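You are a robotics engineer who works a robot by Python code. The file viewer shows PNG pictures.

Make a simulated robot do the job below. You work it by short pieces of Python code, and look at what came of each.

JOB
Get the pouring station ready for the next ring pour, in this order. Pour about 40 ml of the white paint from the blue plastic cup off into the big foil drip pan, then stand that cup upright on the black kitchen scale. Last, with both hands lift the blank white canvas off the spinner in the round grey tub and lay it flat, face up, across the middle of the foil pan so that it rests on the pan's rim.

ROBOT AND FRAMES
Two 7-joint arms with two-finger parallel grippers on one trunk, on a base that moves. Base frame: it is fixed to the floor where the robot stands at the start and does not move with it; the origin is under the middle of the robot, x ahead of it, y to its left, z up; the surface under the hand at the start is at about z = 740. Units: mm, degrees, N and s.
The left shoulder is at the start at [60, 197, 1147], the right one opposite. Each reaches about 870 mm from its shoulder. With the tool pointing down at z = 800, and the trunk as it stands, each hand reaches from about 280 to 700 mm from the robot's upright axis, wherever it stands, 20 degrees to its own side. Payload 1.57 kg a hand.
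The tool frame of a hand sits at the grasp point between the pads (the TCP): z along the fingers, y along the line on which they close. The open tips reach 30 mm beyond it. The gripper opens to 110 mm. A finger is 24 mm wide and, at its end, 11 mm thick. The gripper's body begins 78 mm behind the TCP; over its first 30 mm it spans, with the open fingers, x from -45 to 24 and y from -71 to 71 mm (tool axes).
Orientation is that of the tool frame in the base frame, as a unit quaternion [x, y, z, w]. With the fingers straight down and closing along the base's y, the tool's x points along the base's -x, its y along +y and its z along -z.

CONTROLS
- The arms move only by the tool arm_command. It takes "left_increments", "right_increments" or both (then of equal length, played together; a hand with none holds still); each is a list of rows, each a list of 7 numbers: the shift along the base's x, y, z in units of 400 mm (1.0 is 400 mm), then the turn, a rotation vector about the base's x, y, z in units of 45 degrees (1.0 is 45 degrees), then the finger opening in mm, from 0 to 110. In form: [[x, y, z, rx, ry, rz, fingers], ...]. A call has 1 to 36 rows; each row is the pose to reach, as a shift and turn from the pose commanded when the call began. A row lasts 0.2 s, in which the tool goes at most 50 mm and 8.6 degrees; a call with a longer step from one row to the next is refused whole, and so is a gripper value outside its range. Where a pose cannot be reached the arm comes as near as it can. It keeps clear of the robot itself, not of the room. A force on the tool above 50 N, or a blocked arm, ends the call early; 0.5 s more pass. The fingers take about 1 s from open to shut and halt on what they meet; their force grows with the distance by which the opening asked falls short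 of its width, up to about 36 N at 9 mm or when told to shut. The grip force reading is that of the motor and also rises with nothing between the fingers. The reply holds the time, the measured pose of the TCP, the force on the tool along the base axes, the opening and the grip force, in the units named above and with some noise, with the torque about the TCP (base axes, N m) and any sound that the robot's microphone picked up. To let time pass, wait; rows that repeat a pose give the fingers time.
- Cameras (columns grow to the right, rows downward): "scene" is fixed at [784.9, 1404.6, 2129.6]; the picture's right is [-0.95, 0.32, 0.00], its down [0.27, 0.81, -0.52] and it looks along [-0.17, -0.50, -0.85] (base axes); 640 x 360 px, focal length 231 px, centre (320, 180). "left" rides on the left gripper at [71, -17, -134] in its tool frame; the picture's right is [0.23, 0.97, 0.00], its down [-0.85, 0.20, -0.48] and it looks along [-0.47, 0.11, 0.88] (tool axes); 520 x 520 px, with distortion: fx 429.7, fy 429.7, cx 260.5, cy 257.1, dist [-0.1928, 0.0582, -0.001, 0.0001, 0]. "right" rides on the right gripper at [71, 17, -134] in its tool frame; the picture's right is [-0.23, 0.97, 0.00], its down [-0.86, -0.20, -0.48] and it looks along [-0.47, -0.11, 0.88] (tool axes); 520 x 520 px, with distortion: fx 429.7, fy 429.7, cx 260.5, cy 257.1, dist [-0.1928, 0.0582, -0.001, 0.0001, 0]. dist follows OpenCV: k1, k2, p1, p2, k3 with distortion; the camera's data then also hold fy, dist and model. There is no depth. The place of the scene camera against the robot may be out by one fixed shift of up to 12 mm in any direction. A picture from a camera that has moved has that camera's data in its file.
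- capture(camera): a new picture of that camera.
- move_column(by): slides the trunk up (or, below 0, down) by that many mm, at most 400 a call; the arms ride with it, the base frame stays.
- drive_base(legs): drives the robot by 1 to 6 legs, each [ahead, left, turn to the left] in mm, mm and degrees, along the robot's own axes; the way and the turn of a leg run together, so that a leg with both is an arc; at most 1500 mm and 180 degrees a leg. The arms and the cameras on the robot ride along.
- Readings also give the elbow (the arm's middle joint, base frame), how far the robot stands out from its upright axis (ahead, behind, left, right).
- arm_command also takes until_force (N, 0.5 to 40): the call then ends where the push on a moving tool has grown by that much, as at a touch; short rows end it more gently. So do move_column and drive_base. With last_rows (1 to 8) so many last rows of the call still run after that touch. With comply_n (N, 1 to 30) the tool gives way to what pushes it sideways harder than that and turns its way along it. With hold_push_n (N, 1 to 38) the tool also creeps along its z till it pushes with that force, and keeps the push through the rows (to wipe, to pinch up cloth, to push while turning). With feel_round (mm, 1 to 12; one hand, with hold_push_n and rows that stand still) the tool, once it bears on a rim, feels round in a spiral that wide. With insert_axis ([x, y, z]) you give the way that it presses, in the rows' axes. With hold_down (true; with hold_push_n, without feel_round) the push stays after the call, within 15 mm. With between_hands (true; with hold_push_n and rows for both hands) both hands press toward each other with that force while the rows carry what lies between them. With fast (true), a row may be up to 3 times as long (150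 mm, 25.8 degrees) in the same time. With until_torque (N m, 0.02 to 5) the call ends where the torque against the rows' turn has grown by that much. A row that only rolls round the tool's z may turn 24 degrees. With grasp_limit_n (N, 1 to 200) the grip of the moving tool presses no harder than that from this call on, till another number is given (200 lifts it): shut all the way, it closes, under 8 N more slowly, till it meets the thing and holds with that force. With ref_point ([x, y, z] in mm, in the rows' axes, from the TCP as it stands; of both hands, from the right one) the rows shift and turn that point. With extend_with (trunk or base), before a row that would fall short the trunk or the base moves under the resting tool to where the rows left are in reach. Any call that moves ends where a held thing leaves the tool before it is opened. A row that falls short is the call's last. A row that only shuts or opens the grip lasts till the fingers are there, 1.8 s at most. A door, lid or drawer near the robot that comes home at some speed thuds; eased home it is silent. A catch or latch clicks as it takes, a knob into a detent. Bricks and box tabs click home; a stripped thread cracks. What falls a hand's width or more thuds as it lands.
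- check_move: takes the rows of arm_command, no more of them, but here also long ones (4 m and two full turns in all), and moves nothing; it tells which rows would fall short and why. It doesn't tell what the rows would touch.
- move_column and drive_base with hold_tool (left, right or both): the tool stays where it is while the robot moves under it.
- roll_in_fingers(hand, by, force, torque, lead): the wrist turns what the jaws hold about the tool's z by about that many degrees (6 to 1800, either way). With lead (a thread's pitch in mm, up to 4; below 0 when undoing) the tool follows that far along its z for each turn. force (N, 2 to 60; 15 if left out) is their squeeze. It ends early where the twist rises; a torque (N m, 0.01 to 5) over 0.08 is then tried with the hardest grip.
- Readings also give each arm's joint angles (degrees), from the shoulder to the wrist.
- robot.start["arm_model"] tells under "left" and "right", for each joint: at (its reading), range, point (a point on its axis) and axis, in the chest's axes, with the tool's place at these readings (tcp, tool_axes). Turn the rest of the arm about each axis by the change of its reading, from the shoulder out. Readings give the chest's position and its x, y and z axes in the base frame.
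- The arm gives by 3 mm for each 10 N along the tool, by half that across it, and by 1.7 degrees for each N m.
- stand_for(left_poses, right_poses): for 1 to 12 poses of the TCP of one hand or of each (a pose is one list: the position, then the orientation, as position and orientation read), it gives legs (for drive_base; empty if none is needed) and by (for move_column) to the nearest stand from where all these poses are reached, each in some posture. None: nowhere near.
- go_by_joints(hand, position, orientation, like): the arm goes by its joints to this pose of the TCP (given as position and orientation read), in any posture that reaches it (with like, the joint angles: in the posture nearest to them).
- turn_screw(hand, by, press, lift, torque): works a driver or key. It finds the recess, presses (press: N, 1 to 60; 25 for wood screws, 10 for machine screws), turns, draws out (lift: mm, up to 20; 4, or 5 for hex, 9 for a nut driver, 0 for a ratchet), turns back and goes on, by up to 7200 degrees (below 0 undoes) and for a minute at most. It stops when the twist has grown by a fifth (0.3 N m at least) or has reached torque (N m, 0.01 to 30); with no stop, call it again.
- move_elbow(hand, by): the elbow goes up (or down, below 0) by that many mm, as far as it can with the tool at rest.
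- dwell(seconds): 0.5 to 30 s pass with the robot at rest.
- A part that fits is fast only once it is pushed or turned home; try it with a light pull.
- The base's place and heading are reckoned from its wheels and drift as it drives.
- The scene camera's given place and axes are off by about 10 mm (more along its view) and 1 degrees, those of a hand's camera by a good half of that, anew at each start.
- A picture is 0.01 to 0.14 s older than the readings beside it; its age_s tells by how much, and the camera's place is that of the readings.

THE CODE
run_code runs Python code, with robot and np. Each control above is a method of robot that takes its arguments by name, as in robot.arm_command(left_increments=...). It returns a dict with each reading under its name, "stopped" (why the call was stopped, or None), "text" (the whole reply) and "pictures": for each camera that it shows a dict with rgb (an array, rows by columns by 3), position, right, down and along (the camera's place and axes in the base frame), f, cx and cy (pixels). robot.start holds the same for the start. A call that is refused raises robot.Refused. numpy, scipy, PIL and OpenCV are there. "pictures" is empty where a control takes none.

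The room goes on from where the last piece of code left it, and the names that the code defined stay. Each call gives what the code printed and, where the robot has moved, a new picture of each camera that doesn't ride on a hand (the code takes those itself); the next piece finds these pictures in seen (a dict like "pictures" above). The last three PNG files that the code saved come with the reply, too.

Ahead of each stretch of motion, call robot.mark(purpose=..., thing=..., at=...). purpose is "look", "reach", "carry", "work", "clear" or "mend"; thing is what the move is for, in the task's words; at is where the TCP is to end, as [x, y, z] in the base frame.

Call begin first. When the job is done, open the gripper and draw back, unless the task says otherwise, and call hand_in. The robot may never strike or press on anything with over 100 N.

Request:
begin()

```text
The code runs in /workdir/runs/start0.
time_s: 0.0
left_position: [393.5, 399.5, 1155.9]
left_orientation: [0.0, 1.0, 0.0, 0.0]
left_force: [-0.3, 0.0, 0.0]
left_wrist_torque: [0.03, 0.0, 0.0]
left_opening: 110.1
left_finger_force: 0.2
left_joint angles: [33.0, 8.3, 1.7, 97.1, -0.2, 74.6, -31.2]
left_elbow: [128.6, 237.8, 1449.5]
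right_position: [501.9, -334.8, 1133.7]
right_orientation: [0.0, 1.0, 0.0, 0.0]
right_force: [-0.5, -0.4, -0.1]
right_wrist_torque: [0.02, 0.0, 0.01]
right_opening: 110.0
right_finger_force: 0.0
right_joint angles: [16.8, 22.6, -0.7, 81.7, 0.3, 75.7, -17.5]
right_elbow: [204.3, -241.9, 1419.4]
trunk travel left (down, up): [-642.0, 348.0]
robot x, y, heading: [2.2, 2.8, -0.2]
stands out: [548.0, 289.0, 471.0, 405.0]
chest position: [2.6, -0.1, 1146.1]
chest axes: [[1.0, 0.0, -0.0019], [0.0, 1.0, -0.0001], [0.0019, 0.0001, 1.0]]
at 0 s; pictures: scene
```

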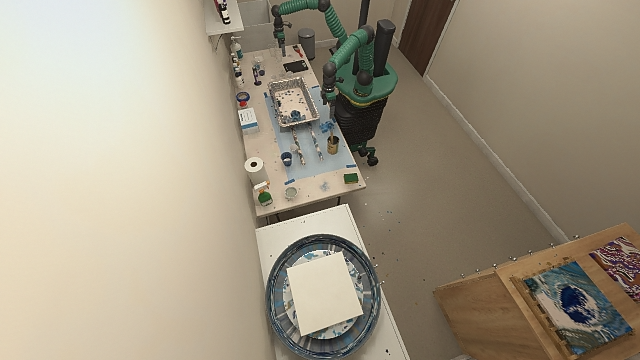

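```python
from PIL import Image
import cv2
print(robot.start.keys())
print(robot.start['arm_model'])
P={}
for c in ['scene','left','right']:
    r=robot.capture(camera=c)
    p=r['pictures'][c]; P[c]=p
    print(c,{k:v for k,v in p.items() if k!='rgb'})
Image.fromarray(P['scene']['rgb']).crop((200,0,440,230)).resize((1200,1150),Image.LANCZOS).save('s.png')
Image.fromarray(P['left']['rgb']).resize((1040,1040),Image.LANCZOS).save('l.png')
Image.fromarray(P['right']['rgb']).resize((1040,1040),Image.LANCZOS).save('r.png')
```

```text
dict_keys(['stopped', 'text', 'time_s', 'left_position', 'left_orientation', 'left_force', 'left_wrist_torque', 'left_opening', 'left_finger_force', 'left_joint angles', 'left_elbow', 'right_position', 'right_orientation', 'right_force', 'right_wrist_torque', 'right_opening', 'right_finger_force', 'right_joint angles', 'right_elbow', 'trunk travel left (down, up)', 'robot x, y, heading', 'stands out', 'chest position', 'chest axes', 'pictures', 'arm_model'])
{'left': {'at': [32.95, 8.31, 1.68, 97.07, -0.22, 74.57, -31.23], 'range': [[-129.0, 129.0], [-18.0, 155.0], [-147.0, 147.0], [2.0, 147.0], [-164.0, 164.0], [-115.0, 115.0], [-172.0, 172.0]], 'point': [[58.0, 197.0, -98.9], [57.8, 197.0, 1.1], [68.9, 204.4, 93.3], [124.9, 239.6, 303.5], [214.5, 294.1, 311.6], [388.0, 399.3, 256.1], [388.2, 399.3, 186.1]], 'axis': [[-0.0019, -0.0001, 1.0], [-0.544, 0.8391, -0.0009], [-0.1194, -0.0785, -0.9897], [-0.5194, 0.8545, -0.0051], [-0.825, -0.4999, 0.2636], [-0.5185, 0.8551, -0.0014], [-0.0029, -0.0001, 1.0]], 'slides': [False, False, False, False, False, False, False], 'tcp': [388.7, 399.3, 13.1], 'tool_axes': [[-1.0, 0.0, -0.0029], [0.0, 1.0, 0.0001], [0.0029, 0.0001, -1.0]]}, 'right': {'at': [16.81, 22.59, -0.67, 81.65, 0.3, 75.71, -17.51], 'range':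 [[-129.0, 129.0], [-18.0, 155.0], [-147.0, 147.0], [2.0, 147.0], [-164.0, 164.0], [-115.0, 115.0], [-172.0, 172.0]], 'point': [[58.0, -197.3, -98.9], [57.8, -197.3, 1.1], [91.9, -207.7, 87.2], [202.7, -241.8, 274.5], [302.6, -273.1, 284.7], [497.1, -334.4, 233.4], [497.4, -334.4, 163.4]], 'axis': [[0.0019, 0.0001, -1.0], [0.2893, 0.9572, 0.0007], [0.3659, -0.1112, 0.924], [0.2996, 0.954, -0.0038], [0.9249, -0.2915, -0.2442], [0.3009, 0.9537, 0.0012], [0.003, 0.0003, -1.0]], 'slides': [False, False, False, False, False, False, False], 'tcp': [497.9, -334.3, -9.6], 'tool_axes': [[-1.0, 0.0, -0.003], [0.0, 1.0, 0.0003], [0.003, 0.0003, -1.0]]}}
scene {'position': array([ 784.9, 1404.6, 2129.6]), 'right': array([-0.948 ,  0.3183,  0.    ]), 'down': array([ 0.2714,  0.8082, -0.5226]), 'along': array([-0.1664, -0.4954, -0.8526]), 'f': 231.4, 'cx': 320.0, 'cy': 180.0, 'age_s': 0.138}
left {'position': array([ 322. ,  383.4, 1290.6]), 'right': array([-2.278e-01,  9.737e-01, -5.000e-04]), 'down': array([0.8549, 0.2003, 0.4785]), 'along': array([ 0.4661,  0.1086, -0.8781]), 'f': 429.7, 'cx': 260.5, 'cy': 257.1, 'fy': 429.7, 'dist': array([-1.928e-01,  5.820e-02, -1.000e-03,  1.000e-04,  0.000e+00]), 'model': 'radial', 'age_s': 0.119}
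right {'position': array([ 432.3, -317.4, 1266.2]), 'right': array([0.2266, 0.974 , 0.0022]), 'down': array([ 0.8559, -0.2001,  0.4768]), 'along': array([ 0.4648, -0.1062, -0.879 ]), 'f': 429.7, 'cx': 260.5, 'cy': 257.1, 'fy': 429.7, 'dist': array([-1.928e-01,  5.820e-02, -1.000e-03,  1.000e-04,  0.000e+00]), 'model': 'radial', 'age_s': 0.132}
at 0 s; pictures: s.png, l.png, r.png
```

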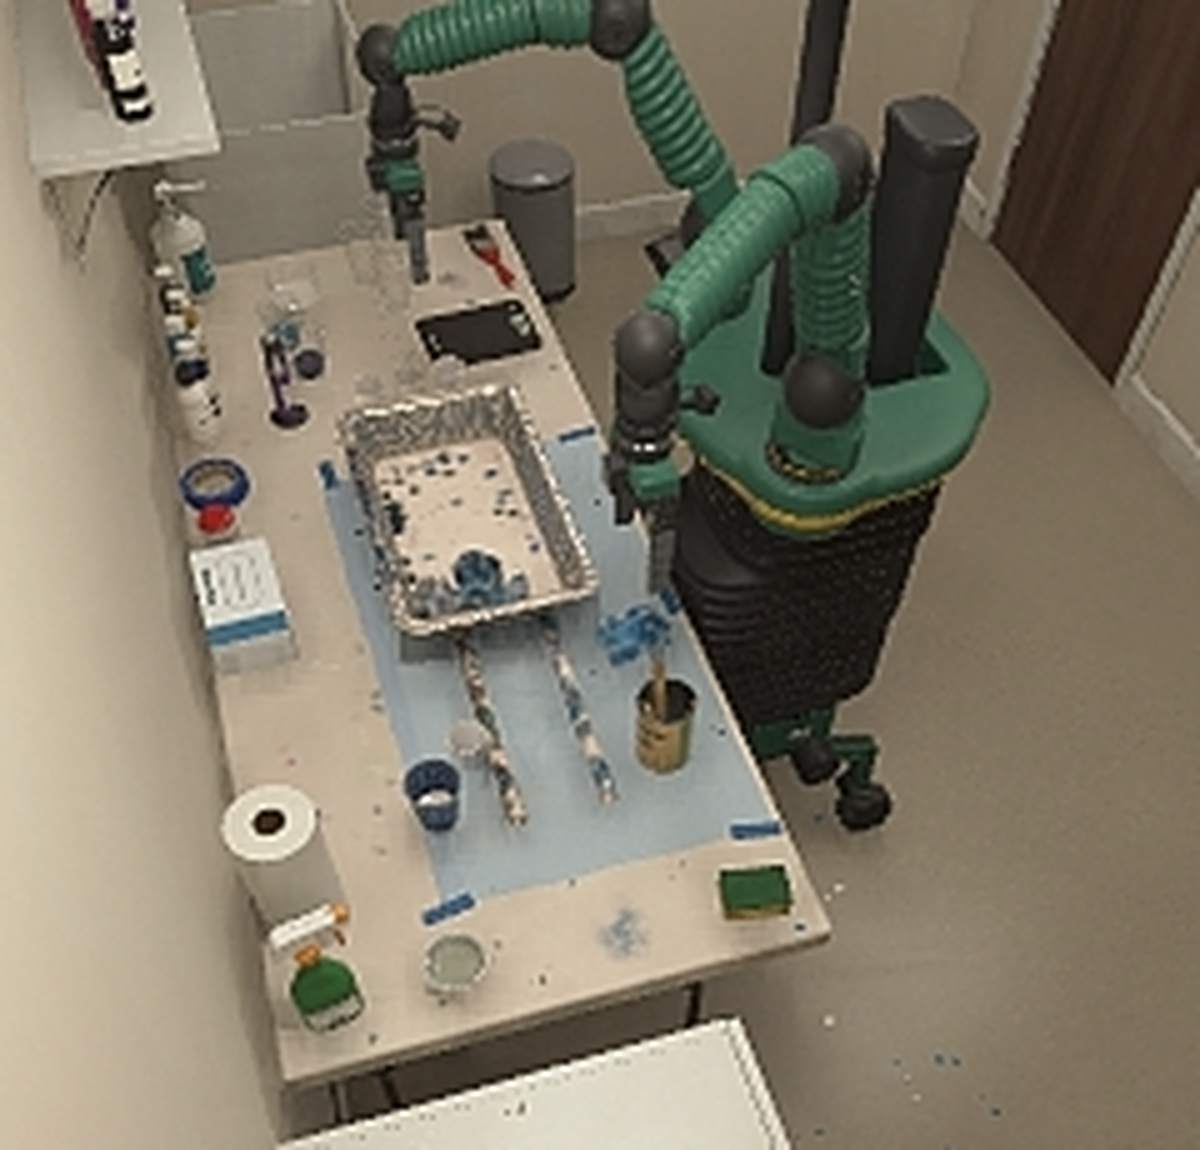

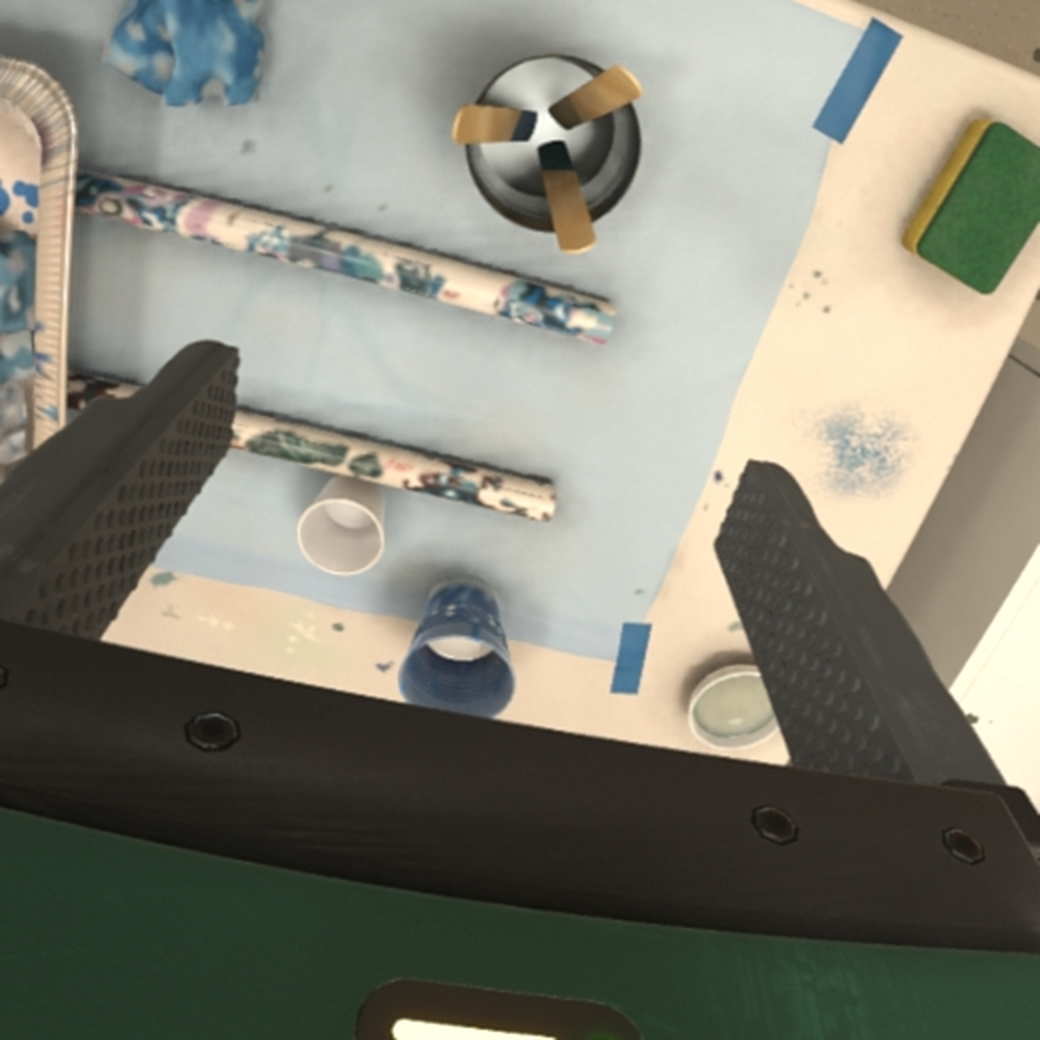

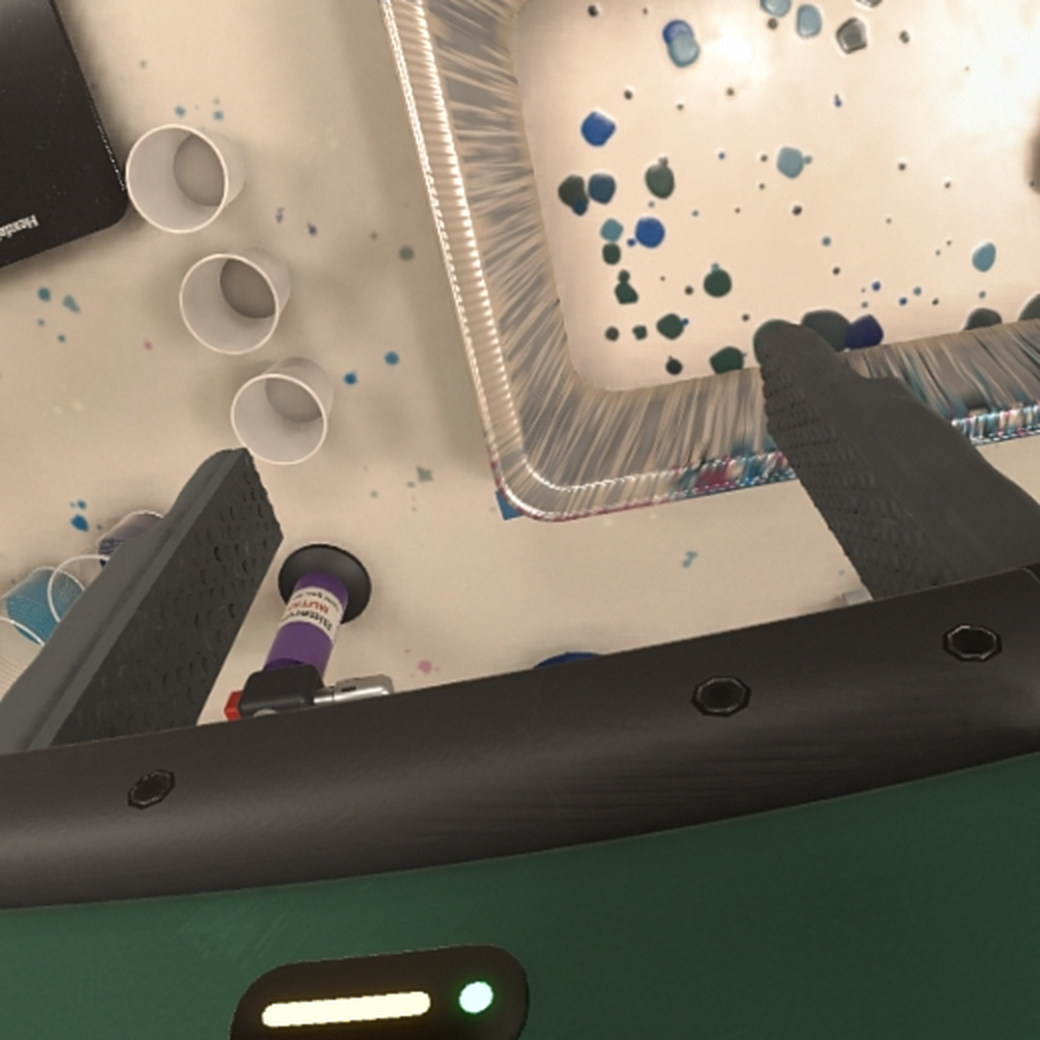

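```python
from scipy.spatial.transform import Rotation as Rot, Slerp
from scipy.optimize import least_squares
from PIL import ImageDraw
np.set_printoptions(precision=1,suppress=True)
def cap(c,n=6):
    ims=[]
    for i in range(n):
        p=robot.capture(camera=c)['pictures'][c]; ims.append(p['rgb'].astype(float))
    p=dict(p); p['rgb']=np.clip(np.mean(ims,0)+.5,0,255).astype(np.uint8); return p
def ray(p,u,v):
    if 'dist' in p:
        K=np.array([[p['f'],0,p['cx']],[0,p['fy'],p['cy']],[0,0,1]])
        x,y=cv2.undistortPointsIter(np.array([[[u,v]]],float),K,np.array(p['dist']),None,None,(3,50,1e-9))[0,0]
    else: x,y=(u-p['cx'])/p['f'],(v-p['cy'])/p['f']
    d=p['along']+x*p['right']+y*p['down']; return d/np.linalg.norm(d)
def atz(p,u,v,z):
    d=ray(p,u,v); return p['position']+d*(z-p['position'][2])/d[2]
def proj(p,X):
    X=np.atleast_2d(np.array(X,float))-p['position']
    z=X@p['along']; x=X@p['right']/z; y=X@p['down']/z
    if 'dist' in p:
        k1,k2,p1,p2,k3=p['dist']; r2=x*x+y*y; s=1+k1*r2+k2*r2**2
        x,y=x*s+2*p1*x*y+p2*(r2+2*x*x), y*s+p1*(r2+2*y*y)+2*p2*x*y
    return np.c_[x*p['f']+p['cx'],y*p['f']+p['cy']]
def tri(obs):
    A=np.zeros((3,3));b=np.zeros(3)
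    for p,u,v in obs:
        d=ray(p,u,v);M=np.eye(3)-np.outer(d,d);A+=M;b+=M@p['position']
    X=np.linalg.solve(A,b)
    return X,[proj(p,X)[0]-[u,v] for p,u,v in obs]
def crop(p,box,s,name,pts=None,grid=10):
    im=Image.fromarray(p['rgb']).crop(box).resize(((box[2]-box[0])*s,(box[3]-box[1])*s),Image.BICUBIC)
    d=ImageDraw.Draw(im)
    if grid:
        for u in range((box[0]//grid+1)*grid,box[2],grid):
            x=(u+.5-box[0])*s; d.line([x,0,x,8],fill='red'); d.text((x-8,10),str(u),fill='red')
        for v in range((box[1]//grid+1)*grid,box[3],grid):
            y=(v+.5-box[1])*s; d.line([0,y,8,y],fill='red'); d.text((10,y-5),str(v),fill='red')
    if pts is not None:
        for u,v in pts:
            x=(u+.5-box[0])*s;y=(v+.5-box[1])*s; d.ellipse([x-1.5,y-1.5,x+1.5,y+1.5],fill='red')
    im.save(name)
S0=cap('scene',12);L0=cap('left');R0=cap('right')
crop(S0,(250,195,420,360),7,'a.png')
crop(S0,(250,50,350,180),9,'b.png')
crop(L0,(140,230,290,380),7,'c.png')
```

```text
at 0 s; pictures: a.png, b.png, c.png
```

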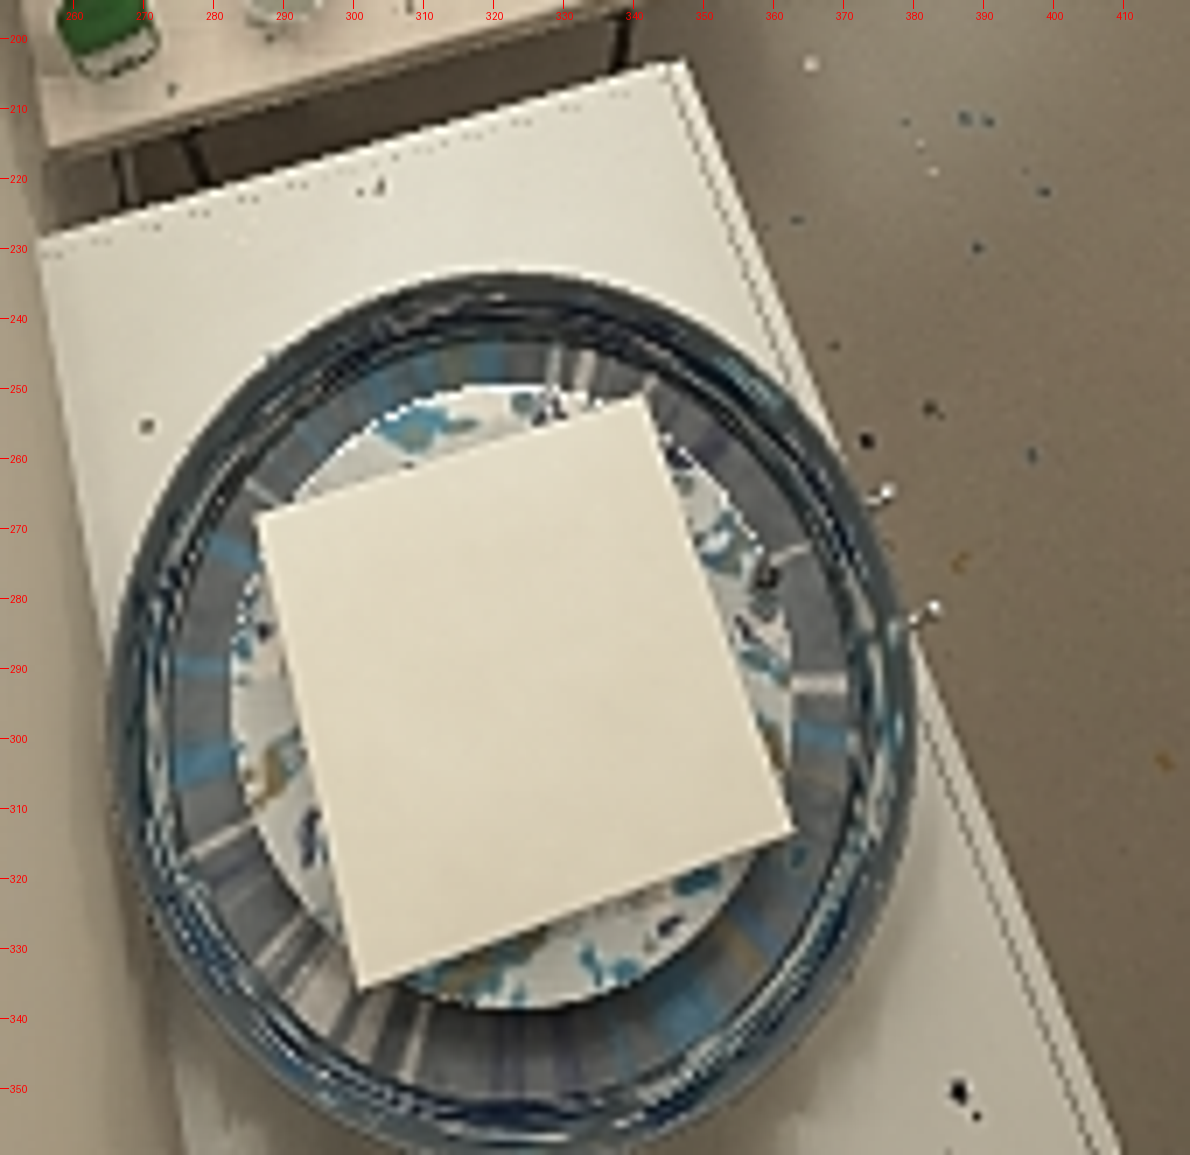

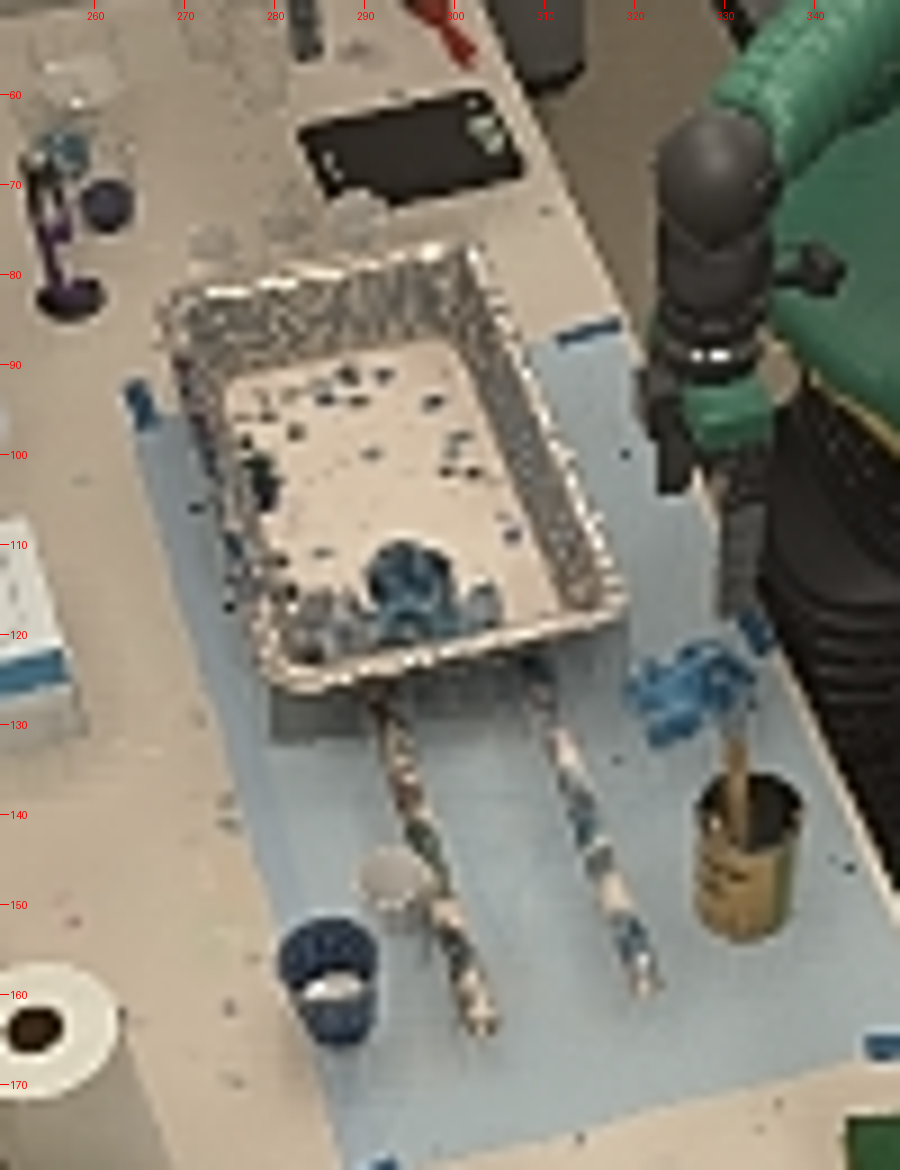

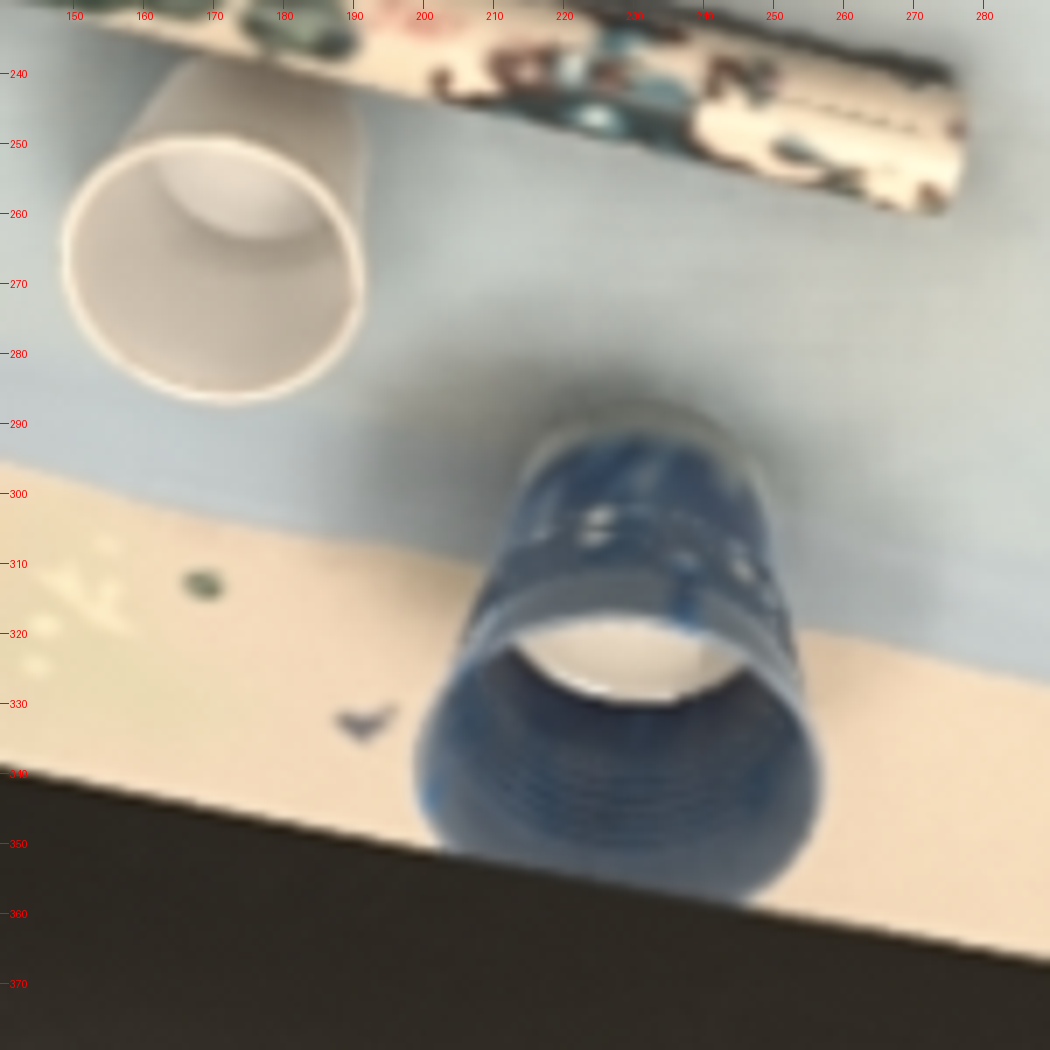

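```python
print('cup rim',tri([(L0,228,339.5),(S0,286,156.2)]))
print('small cup rim',tri([(L0,170,268),(S0,293.2,147)]))
print('tape',tri([(L0,315,329),(S0,289.3,181.5)]), atz(L0,315,329,740),atz(S0,289.3,181.5,740))
print('tape2',tri([(L0,428.5,40),(S0,350.6,165.6)]), atz(L0,428.5,40,740),atz(S0,350.6,165.6,740))
print('torch base',tri([(R0,162,292),(S0,257.3,82.5)]), atz(R0,162,292,745),atz(S0,257.3,82.5,745))
print('cups',tri([(R0,89,89),(S0,289,73)]),tri([(R0,139,208),(S0,273,77)]))
print('pan corner',tri([(R0,258,252),(S0,267.5,82.5)]))
print('pan corner',tri([(L0,26,39),(S0,319,118)]))
print('can',tri([(L0,276,71),(S0,332.5,139.6)]))
for z in (810,825,840):
    print(z,[atz(S0,*q,z) for q in [(266.5,82),(302,75.5),(320.5,118.5),(279,128)]])
print('scale',[atz(S0,*q,760) for q in [(282.3,64),(303.5,59.3),(308,68),(286.5,73)]])
for z in (800,850,900,950,1000):
    C=np.array([atz(S0,*q,z) for q in [(286,268.3),(341.5,250.7),(363,313),(300.7,336)]])
    print(z,C[:,:2].tolist(),np.linalg.norm(C-np.roll(C,1,0),axis=1))
print('table',[atz(S0,*q,740) for q in [(365.7,185.5),(256.5,216),(300,43.5)]])
for z in (740,800,850,900): print('cab',[atz(S0,*q,z) for q in [(347,203),(255,229),(409.5,359)]])
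# ortho views
def ortho(p,z,xr,yr,res,name,step=100):
    xs=np.arange(xr[1],xr[0],-res);ys=np.arange(yr[1],yr[0],-res)
    Y,X=np.meshgrid(ys,xs);uv=proj(p,np.c_[X.ravel(),Y.ravel(),np.full(X.size,z)]).astype(np.float32)
    im=cv2.remap(p['rgb'],uv[:,0].reshape(X.shape),uv[:,1].reshape(X.shape),cv2.INTER_CUBIC)
    im=Image.fromarray(im);d=ImageDraw.Draw(im)
    for x in range(int(np.ceil(xr[0]/step)*step),int(xr[1]),step):
        d.text((2,(xr[1]-x)/res),'x%d'%x,fill='red')
        for y in range(int(np.ceil(yr[0]/step)*step),int(yr[1]),step):
            a,b=(yr[1]-y)/res,(xr[1]-x)/res; d.line([a-3,b,a+3,b],fill='red');d.line([a,b-3,a,b+3],fill='red'); d.text((a,2),'y%d'%y,fill='red')
    im.save(name)
ortho(S0,740,(100,1150),(-1000,900),1.25,'a.png')
ortho(L0,740,(200,850),(50,800),.7,'b.png')
ortho(R0,740,(300,950),(-750,0),.7,'c.png')
```

```text
cup rim (array([691.2, 417.8, 856. ]), [array([-6.,  5.]), array([1.2, 0.9])])
small cup rim (array([619.7, 326.9, 823.4]), [array([-5.6,  4.5]), array([1. , 0.8])])
tape (array([717.2, 557.9, 758.6]), [array([-3.6,  3.2]), array([1. , 0.5])]) [723.4 567.8 740. ] [721.8 540.3 740. ]
tape2 (array([275.8, 571. , 772.6]), [array([ 0.8, -1.1]), array([-0.2,  0. ])]) [274.5 582.2 740. ] [261.9 551.3 740. ]
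torch base (array([ 722.7, -525.5,  791.3]), [array([-3.3, 12.1]), array([1.7, 1.2])]) [ 731.7 -533.6  745. ] [ 732.6 -614.4  745. ]
cups (array([ 440.4, -480.8,  865.3]), [array([0.2, 3.8]), array([0.4, 0. ])]) (array([ 579.2, -487.1,  846.3]), [array([-1.8, 11.5]), array([1.4, 0.6])])
pan corner (array([ 644.3, -371.3,  882.3]), [array([-2.7, 14. ]), array([1.7, 0.8])])
pan corner (array([370.2, 165.8, 884.6]), [array([-6.3,  5. ]), array([0.8, 0.6])])
can (array([351.9, 401.8, 894.8]), [array([-2.6,  3.3]), array([0.5, 0.1])])
810 [array([ 655. , -500.3,  810. ]), array([ 324.3, -489.7,  810. ]), array([340.1,  92.8, 810. ]), array([678.2,  88.1, 810. ])]
825 [array([ 656.4, -478.6,  825. ]), array([ 329.5, -468.2,  825. ]), array([345.1, 107.7, 825. ]), array([679.5, 103.1, 825. ])]
840 [array([ 657.9, -457. ,  840. ]), array([ 334.8, -446.7,  840. ]), array([350.2, 122.6, 840. ]), array([680.7, 118.1, 840. ])]
scale [array([ 441.7, -803.9,  760. ]), array([ 217.3, -814.3,  760. ]), array([ 217.1, -658. ,  760. ]), array([ 438.2, -647. ,  760. ])]
800 [[881.5279155504651, 1109.1522310844662], [559.5589587937062, 1117.0848599292362], [569.7461300978, 1437.2021247580185], [890.4309035553182, 1429.8763362839397]] [320.8 322.1 320.3 320.8]
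850 [[877.8941942978153, 1120.2626315400744], [568.0329750845566, 1127.8969515383956], [577.837054808322, 1435.9761122445552], [886.4623828139178, 1428.9258122058734]] [308.8 310.  308.2 308.7]
900 [[874.2604730451653, 1131.3730319956826], [576.506991375407, 1138.709043147555], [585.9279795188439, 1434.7500997310917], [882.4938620725175, 1427.975288127807]] [296.7 297.8 296.2 296.6]
950 [[870.6267517925155, 1142.4834324512908], [584.9810076662575, 1149.5211347567142], [594.018904229366, 1433.5240872176284], [878.525341331117, 1427.0247640497407]] [284.7 285.7 284.1 284.6]
1000 [[866.9930305398657, 1153.593832906899], [593.4550239571079, 1160.3332263658735], [602.1098289398878, 1432.298074704165], [874.5568205897167, 1426.0742399716744]] [272.6 273.6 272.1 272.5]
table [array([227.2, 740.6, 740. ]), array([987.2, 724.6, 740. ]), array([  160.6, -1147.4,   740. ])]
cab [array([400.8, 824. , 740. ]), array([1011.9,  807.8,  740. ]), array([ 427.7, 1684.2,  740. ])]
cab [array([417.4, 849.1, 800. ]), array([1002.1,  833.6,  800. ]), array([ 443.1, 1672.1,  800. ])]
cab [array([431.2, 870. , 850. ]), array([993.9, 855.1, 850. ]), array([ 455.9, 1662.1,  850. ])]
cab [array([445. , 890.9, 900. ]), array([985.8, 876.6, 900. ]), array([ 468.8, 1652. ,  900. ])]
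at 0 s; pictures: a.png, b.png, c.png
```

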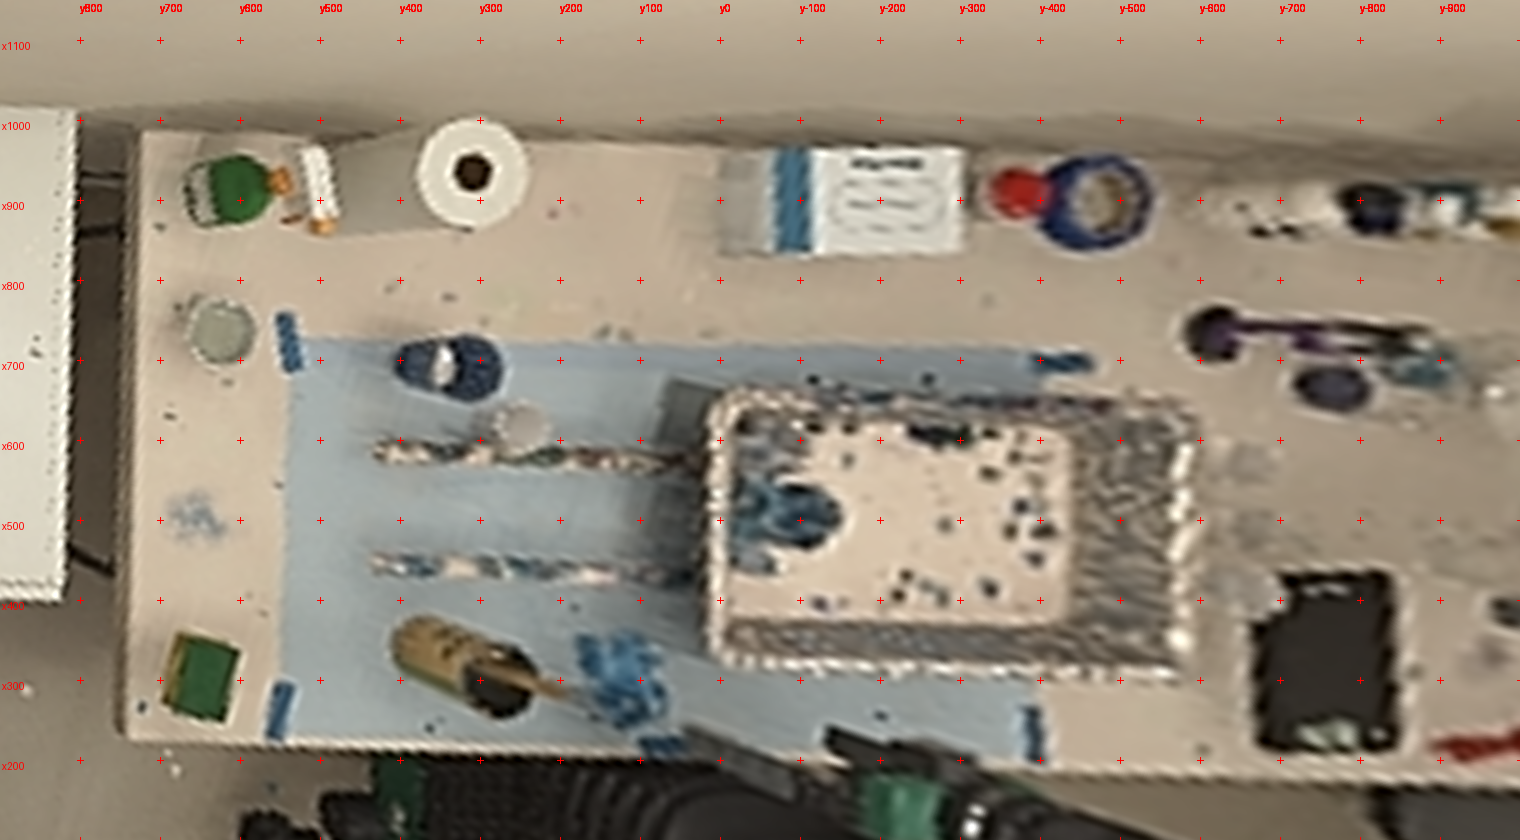

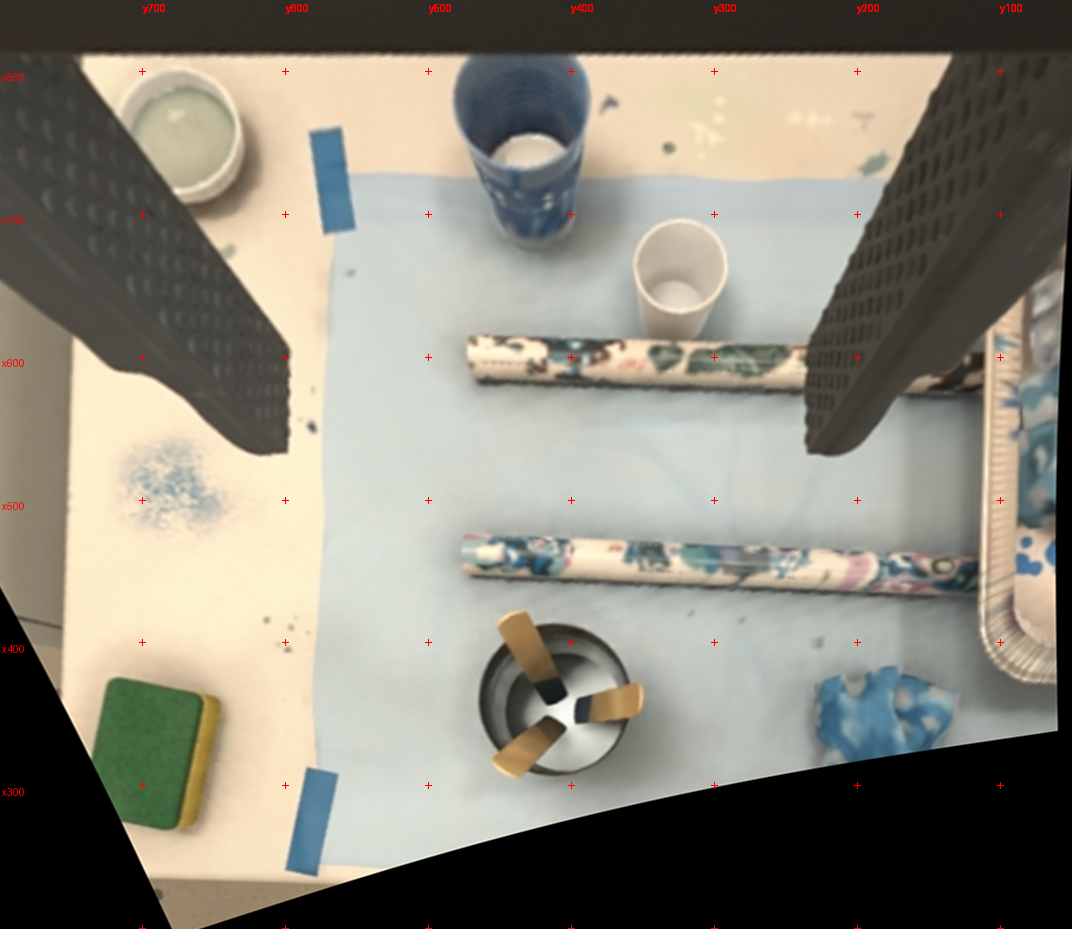

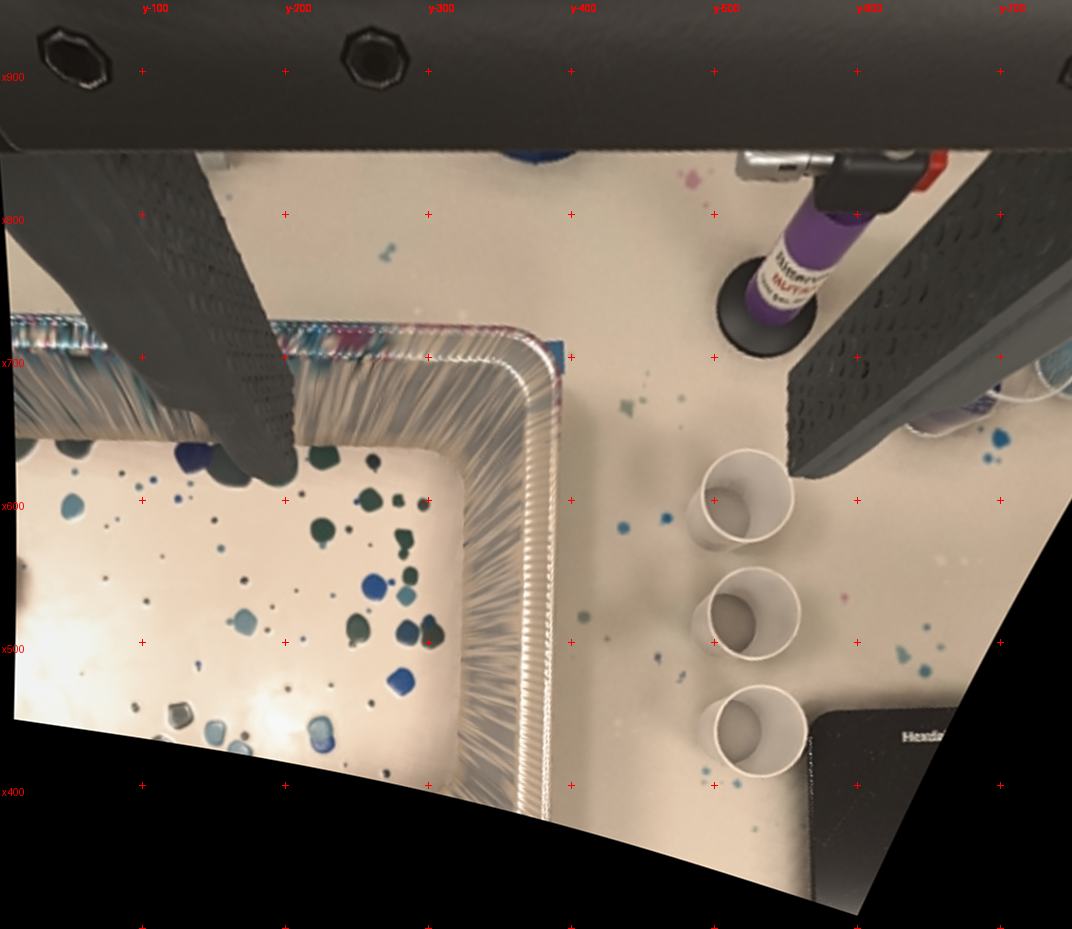

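```python
cor=[(L0,(723.4,567.8),(721.8,540.3)),(L0,(274.5,582.2),(261.9,551.3)),(L0,(778,373),(778,338)),(L0,(736,187),(735,145)),(L0,(510,677),(503,655)),(L0,(551,581),(545,552)),(L0,(400,227),(390,181)),
(R0,(733,-535),(732,-618)),(R0,(700,-395),(698,-467)),(R0,(773,-272),(773,-335)),(L0,(674,639),(672,615))]
def adj(p,x):
    q=dict(p);R=Rot.from_rotvec(np.radians(x[3:6]))
    q['position']=p['position']+x[:3]
    for k in('right','down','along'): q[k]=R.apply(p[k])
    return q
obs=[(p is L0,proj(p,[*a,740])[0],proj(S0,[*b,740])[0]) for p,a,b in cor]
def res(x):
    S=adj(S0,x[:6]);L=adj(L0,x[6:12]);R=adj(R0,x[12:18]);r=[]
    for isl,a,b in obs:
        r+=list((proj(S,atz(L if isl else R,*a,740))[0]-b)/.4)
    r+=list(x[:3]/10)+list(x[3:6]/1)+list(x[6:9]/3)+list(x[9:12]/.5)+list(x[12:15]/3)+list(x[15:18]/.5)
    return r
o=least_squares(res,np.zeros(18));print(o.x.round(2).tolist(),o.fun[:22])
xS=o.x[:6];S1=adj(S0,xS);L1=adj(L0,o.x[6:12]);R1=adj(R0,o.x[12:])
print('cup rim',tri([(L1,228,339.5),(S1,286,156.2)]))
print('small cup rim',tri([(L1,170,268),(S1,293.2,147)]))
print('cups',tri([(R1,89,89),(S1,289,73)]),tri([(R1,139,208),(S1,273,77)]))
print('pan corner',tri([(R1,258,252),(S1,267.5,82.5)]))
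print('pan corner',tri([(L1,26,39),(S1,319,118)]))
print('can',tri([(L1,276,71),(S1,332.5,139.6)]))
for z in (825,840,850):
    print(z,[atz(S1,*q,z) for q in [(266.5,82),(302,75.5),(320.5,118.5),(279,128)]])
print('scale',[atz(S1,*q,760) for q in [(282.3,64),(303.5,59.3),(308,68),(286.5,73)]])
for z in (800,850,900,950,1000):
    C=np.array([atz(S1,*q,z) for q in [(286,268.3),(341.5,250.7),(363,313),(300.7,336)]])
    print(z,C[:,:2].round().tolist(),np.linalg.norm(C-np.roll(C,1,0),axis=1))
print('table',[atz(S1,*q,740) for q in [(365.7,185.5),(256.5,216),(300,43.5)]])
for z in (740,800,850,900): print('cab',[atz(S1,*q,z) for q in [(347,203),(255,229),(409.5,359)]])
ortho(S1,740,(100,1150),(-1000,900),1.25,'a.png')
ortho(S1,0,(-1500,1150),(-1000,2200),2.5,'b.png',200)
crop(S0,(200,0,330,100),10,'c.png')
```

```text
[0.01, -6.43, -5.54, 1.07, -0.31, -0.19, -0.16, 0.43, 2.08, 0.33, -0.16, 0.1, 0.16, 0.14, 0.4, 0.02, -0.1, 0.02] [-0.   0.1  0.   0.   0.   0.3  0.   0.1 -0.5 -0.9 -0.   0.2  0.3  0.6
  0.1  0.4  0.  -0.1 -0.  -0.4  0.1 -0.3]
cup rim (array([701. , 429.5, 836.7]), [array([-0.1,  0.1]), array([0., 0.])])
small cup rim (array([629.2, 334.9, 797.2]), [array([ 0.9, -0.7]), array([-0.2, -0.1])])
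cups (array([ 437.5, -509. ,  791.7]), [array([-0.1, -1.5]), array([-0.2,  0. ])]) (array([ 587. , -503. ,  788.7]), [array([-0.1,  0.2]), array([0., 0.])])
pan corner (array([ 654.2, -370.9,  839.9]), [array([-0.4,  1.8]), array([0.3, 0.1])])
pan corner (array([370.1, 147.5, 827.1]), [array([ 2.6, -1.9]), array([-0.3, -0.2])])
can (array([353.2, 408.1, 854.9]), [array([-0.5,  0.6]), array([0.1, 0. ])])
825 [array([ 661.1, -403. ,  825. ]), array([ 344.8, -389.7,  825. ]), array([358.3, 157.7, 825. ]), array([684.5, 150.5, 825. ])]
840 [array([ 662.6, -382.2,  840. ]), array([ 349.9, -369.1,  840. ]), array([363.2, 172. , 840. ]), array([685.7, 164.9, 840. ])]
850 [array([ 663.5, -368.3,  850. ]), array([ 353.3, -355.3,  850. ]), array([366.5, 181.6, 850. ]), array([686.4, 174.5, 850. ])]
scale [array([ 453.5, -708.6,  760. ]), array([ 237.3, -715.8,  760. ]), array([ 236.4, -569.1,  760. ]), array([ 449.9, -561.2,  760. ])]
800 [[887.0, 1129.0], [568.0, 1139.0], [578.0, 1456.0], [897.0, 1448.0]] [318.6 319.3 317.6 319.5]
850 [[883.0, 1139.0], [576.0, 1148.0], [586.0, 1454.0], [893.0, 1446.0]] [306.5 307.3 305.6 307.4]
900 [[879.0, 1150.0], [584.0, 1158.0], [594.0, 1452.0], [889.0, 1444.0]] [294.5 295.2 293.6 295.4]
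950 [[875.0, 1160.0], [592.0, 1168.0], [601.0, 1449.0], [885.0, 1442.0]] [282.5 283.2 281.6 283.3]
1000 [[872.0, 1170.0], [601.0, 1178.0], [609.0, 1447.0], [880.0, 1440.0]] [270.4 271.1 269.6 271.2]
table [array([240.6, 771.5, 740. ]), array([989.9, 751.4, 740. ]), array([  184. , -1026.8,   740. ])]
cab [array([411.3, 852.1, 740. ]), array([1014.9,  832.8,  740. ]), array([ 436.6, 1704.4,  740. ])]
cab [array([427.5, 875.7, 800. ]), array([1004.9,  857.4,  800. ]), array([ 451.7, 1691.1,  800. ])]
cab [array([441. , 895.5, 850. ]), array([996.6, 877.8, 850. ]), array([ 464.3, 1680.1,  850. ])]
cab [array([454.5, 915.2, 900. ]), array([988.3, 898.2, 900. ]), array([ 476.9, 1669. ,  900. ])]
at 0 s; pictures: a.png, b.png, c.png
```

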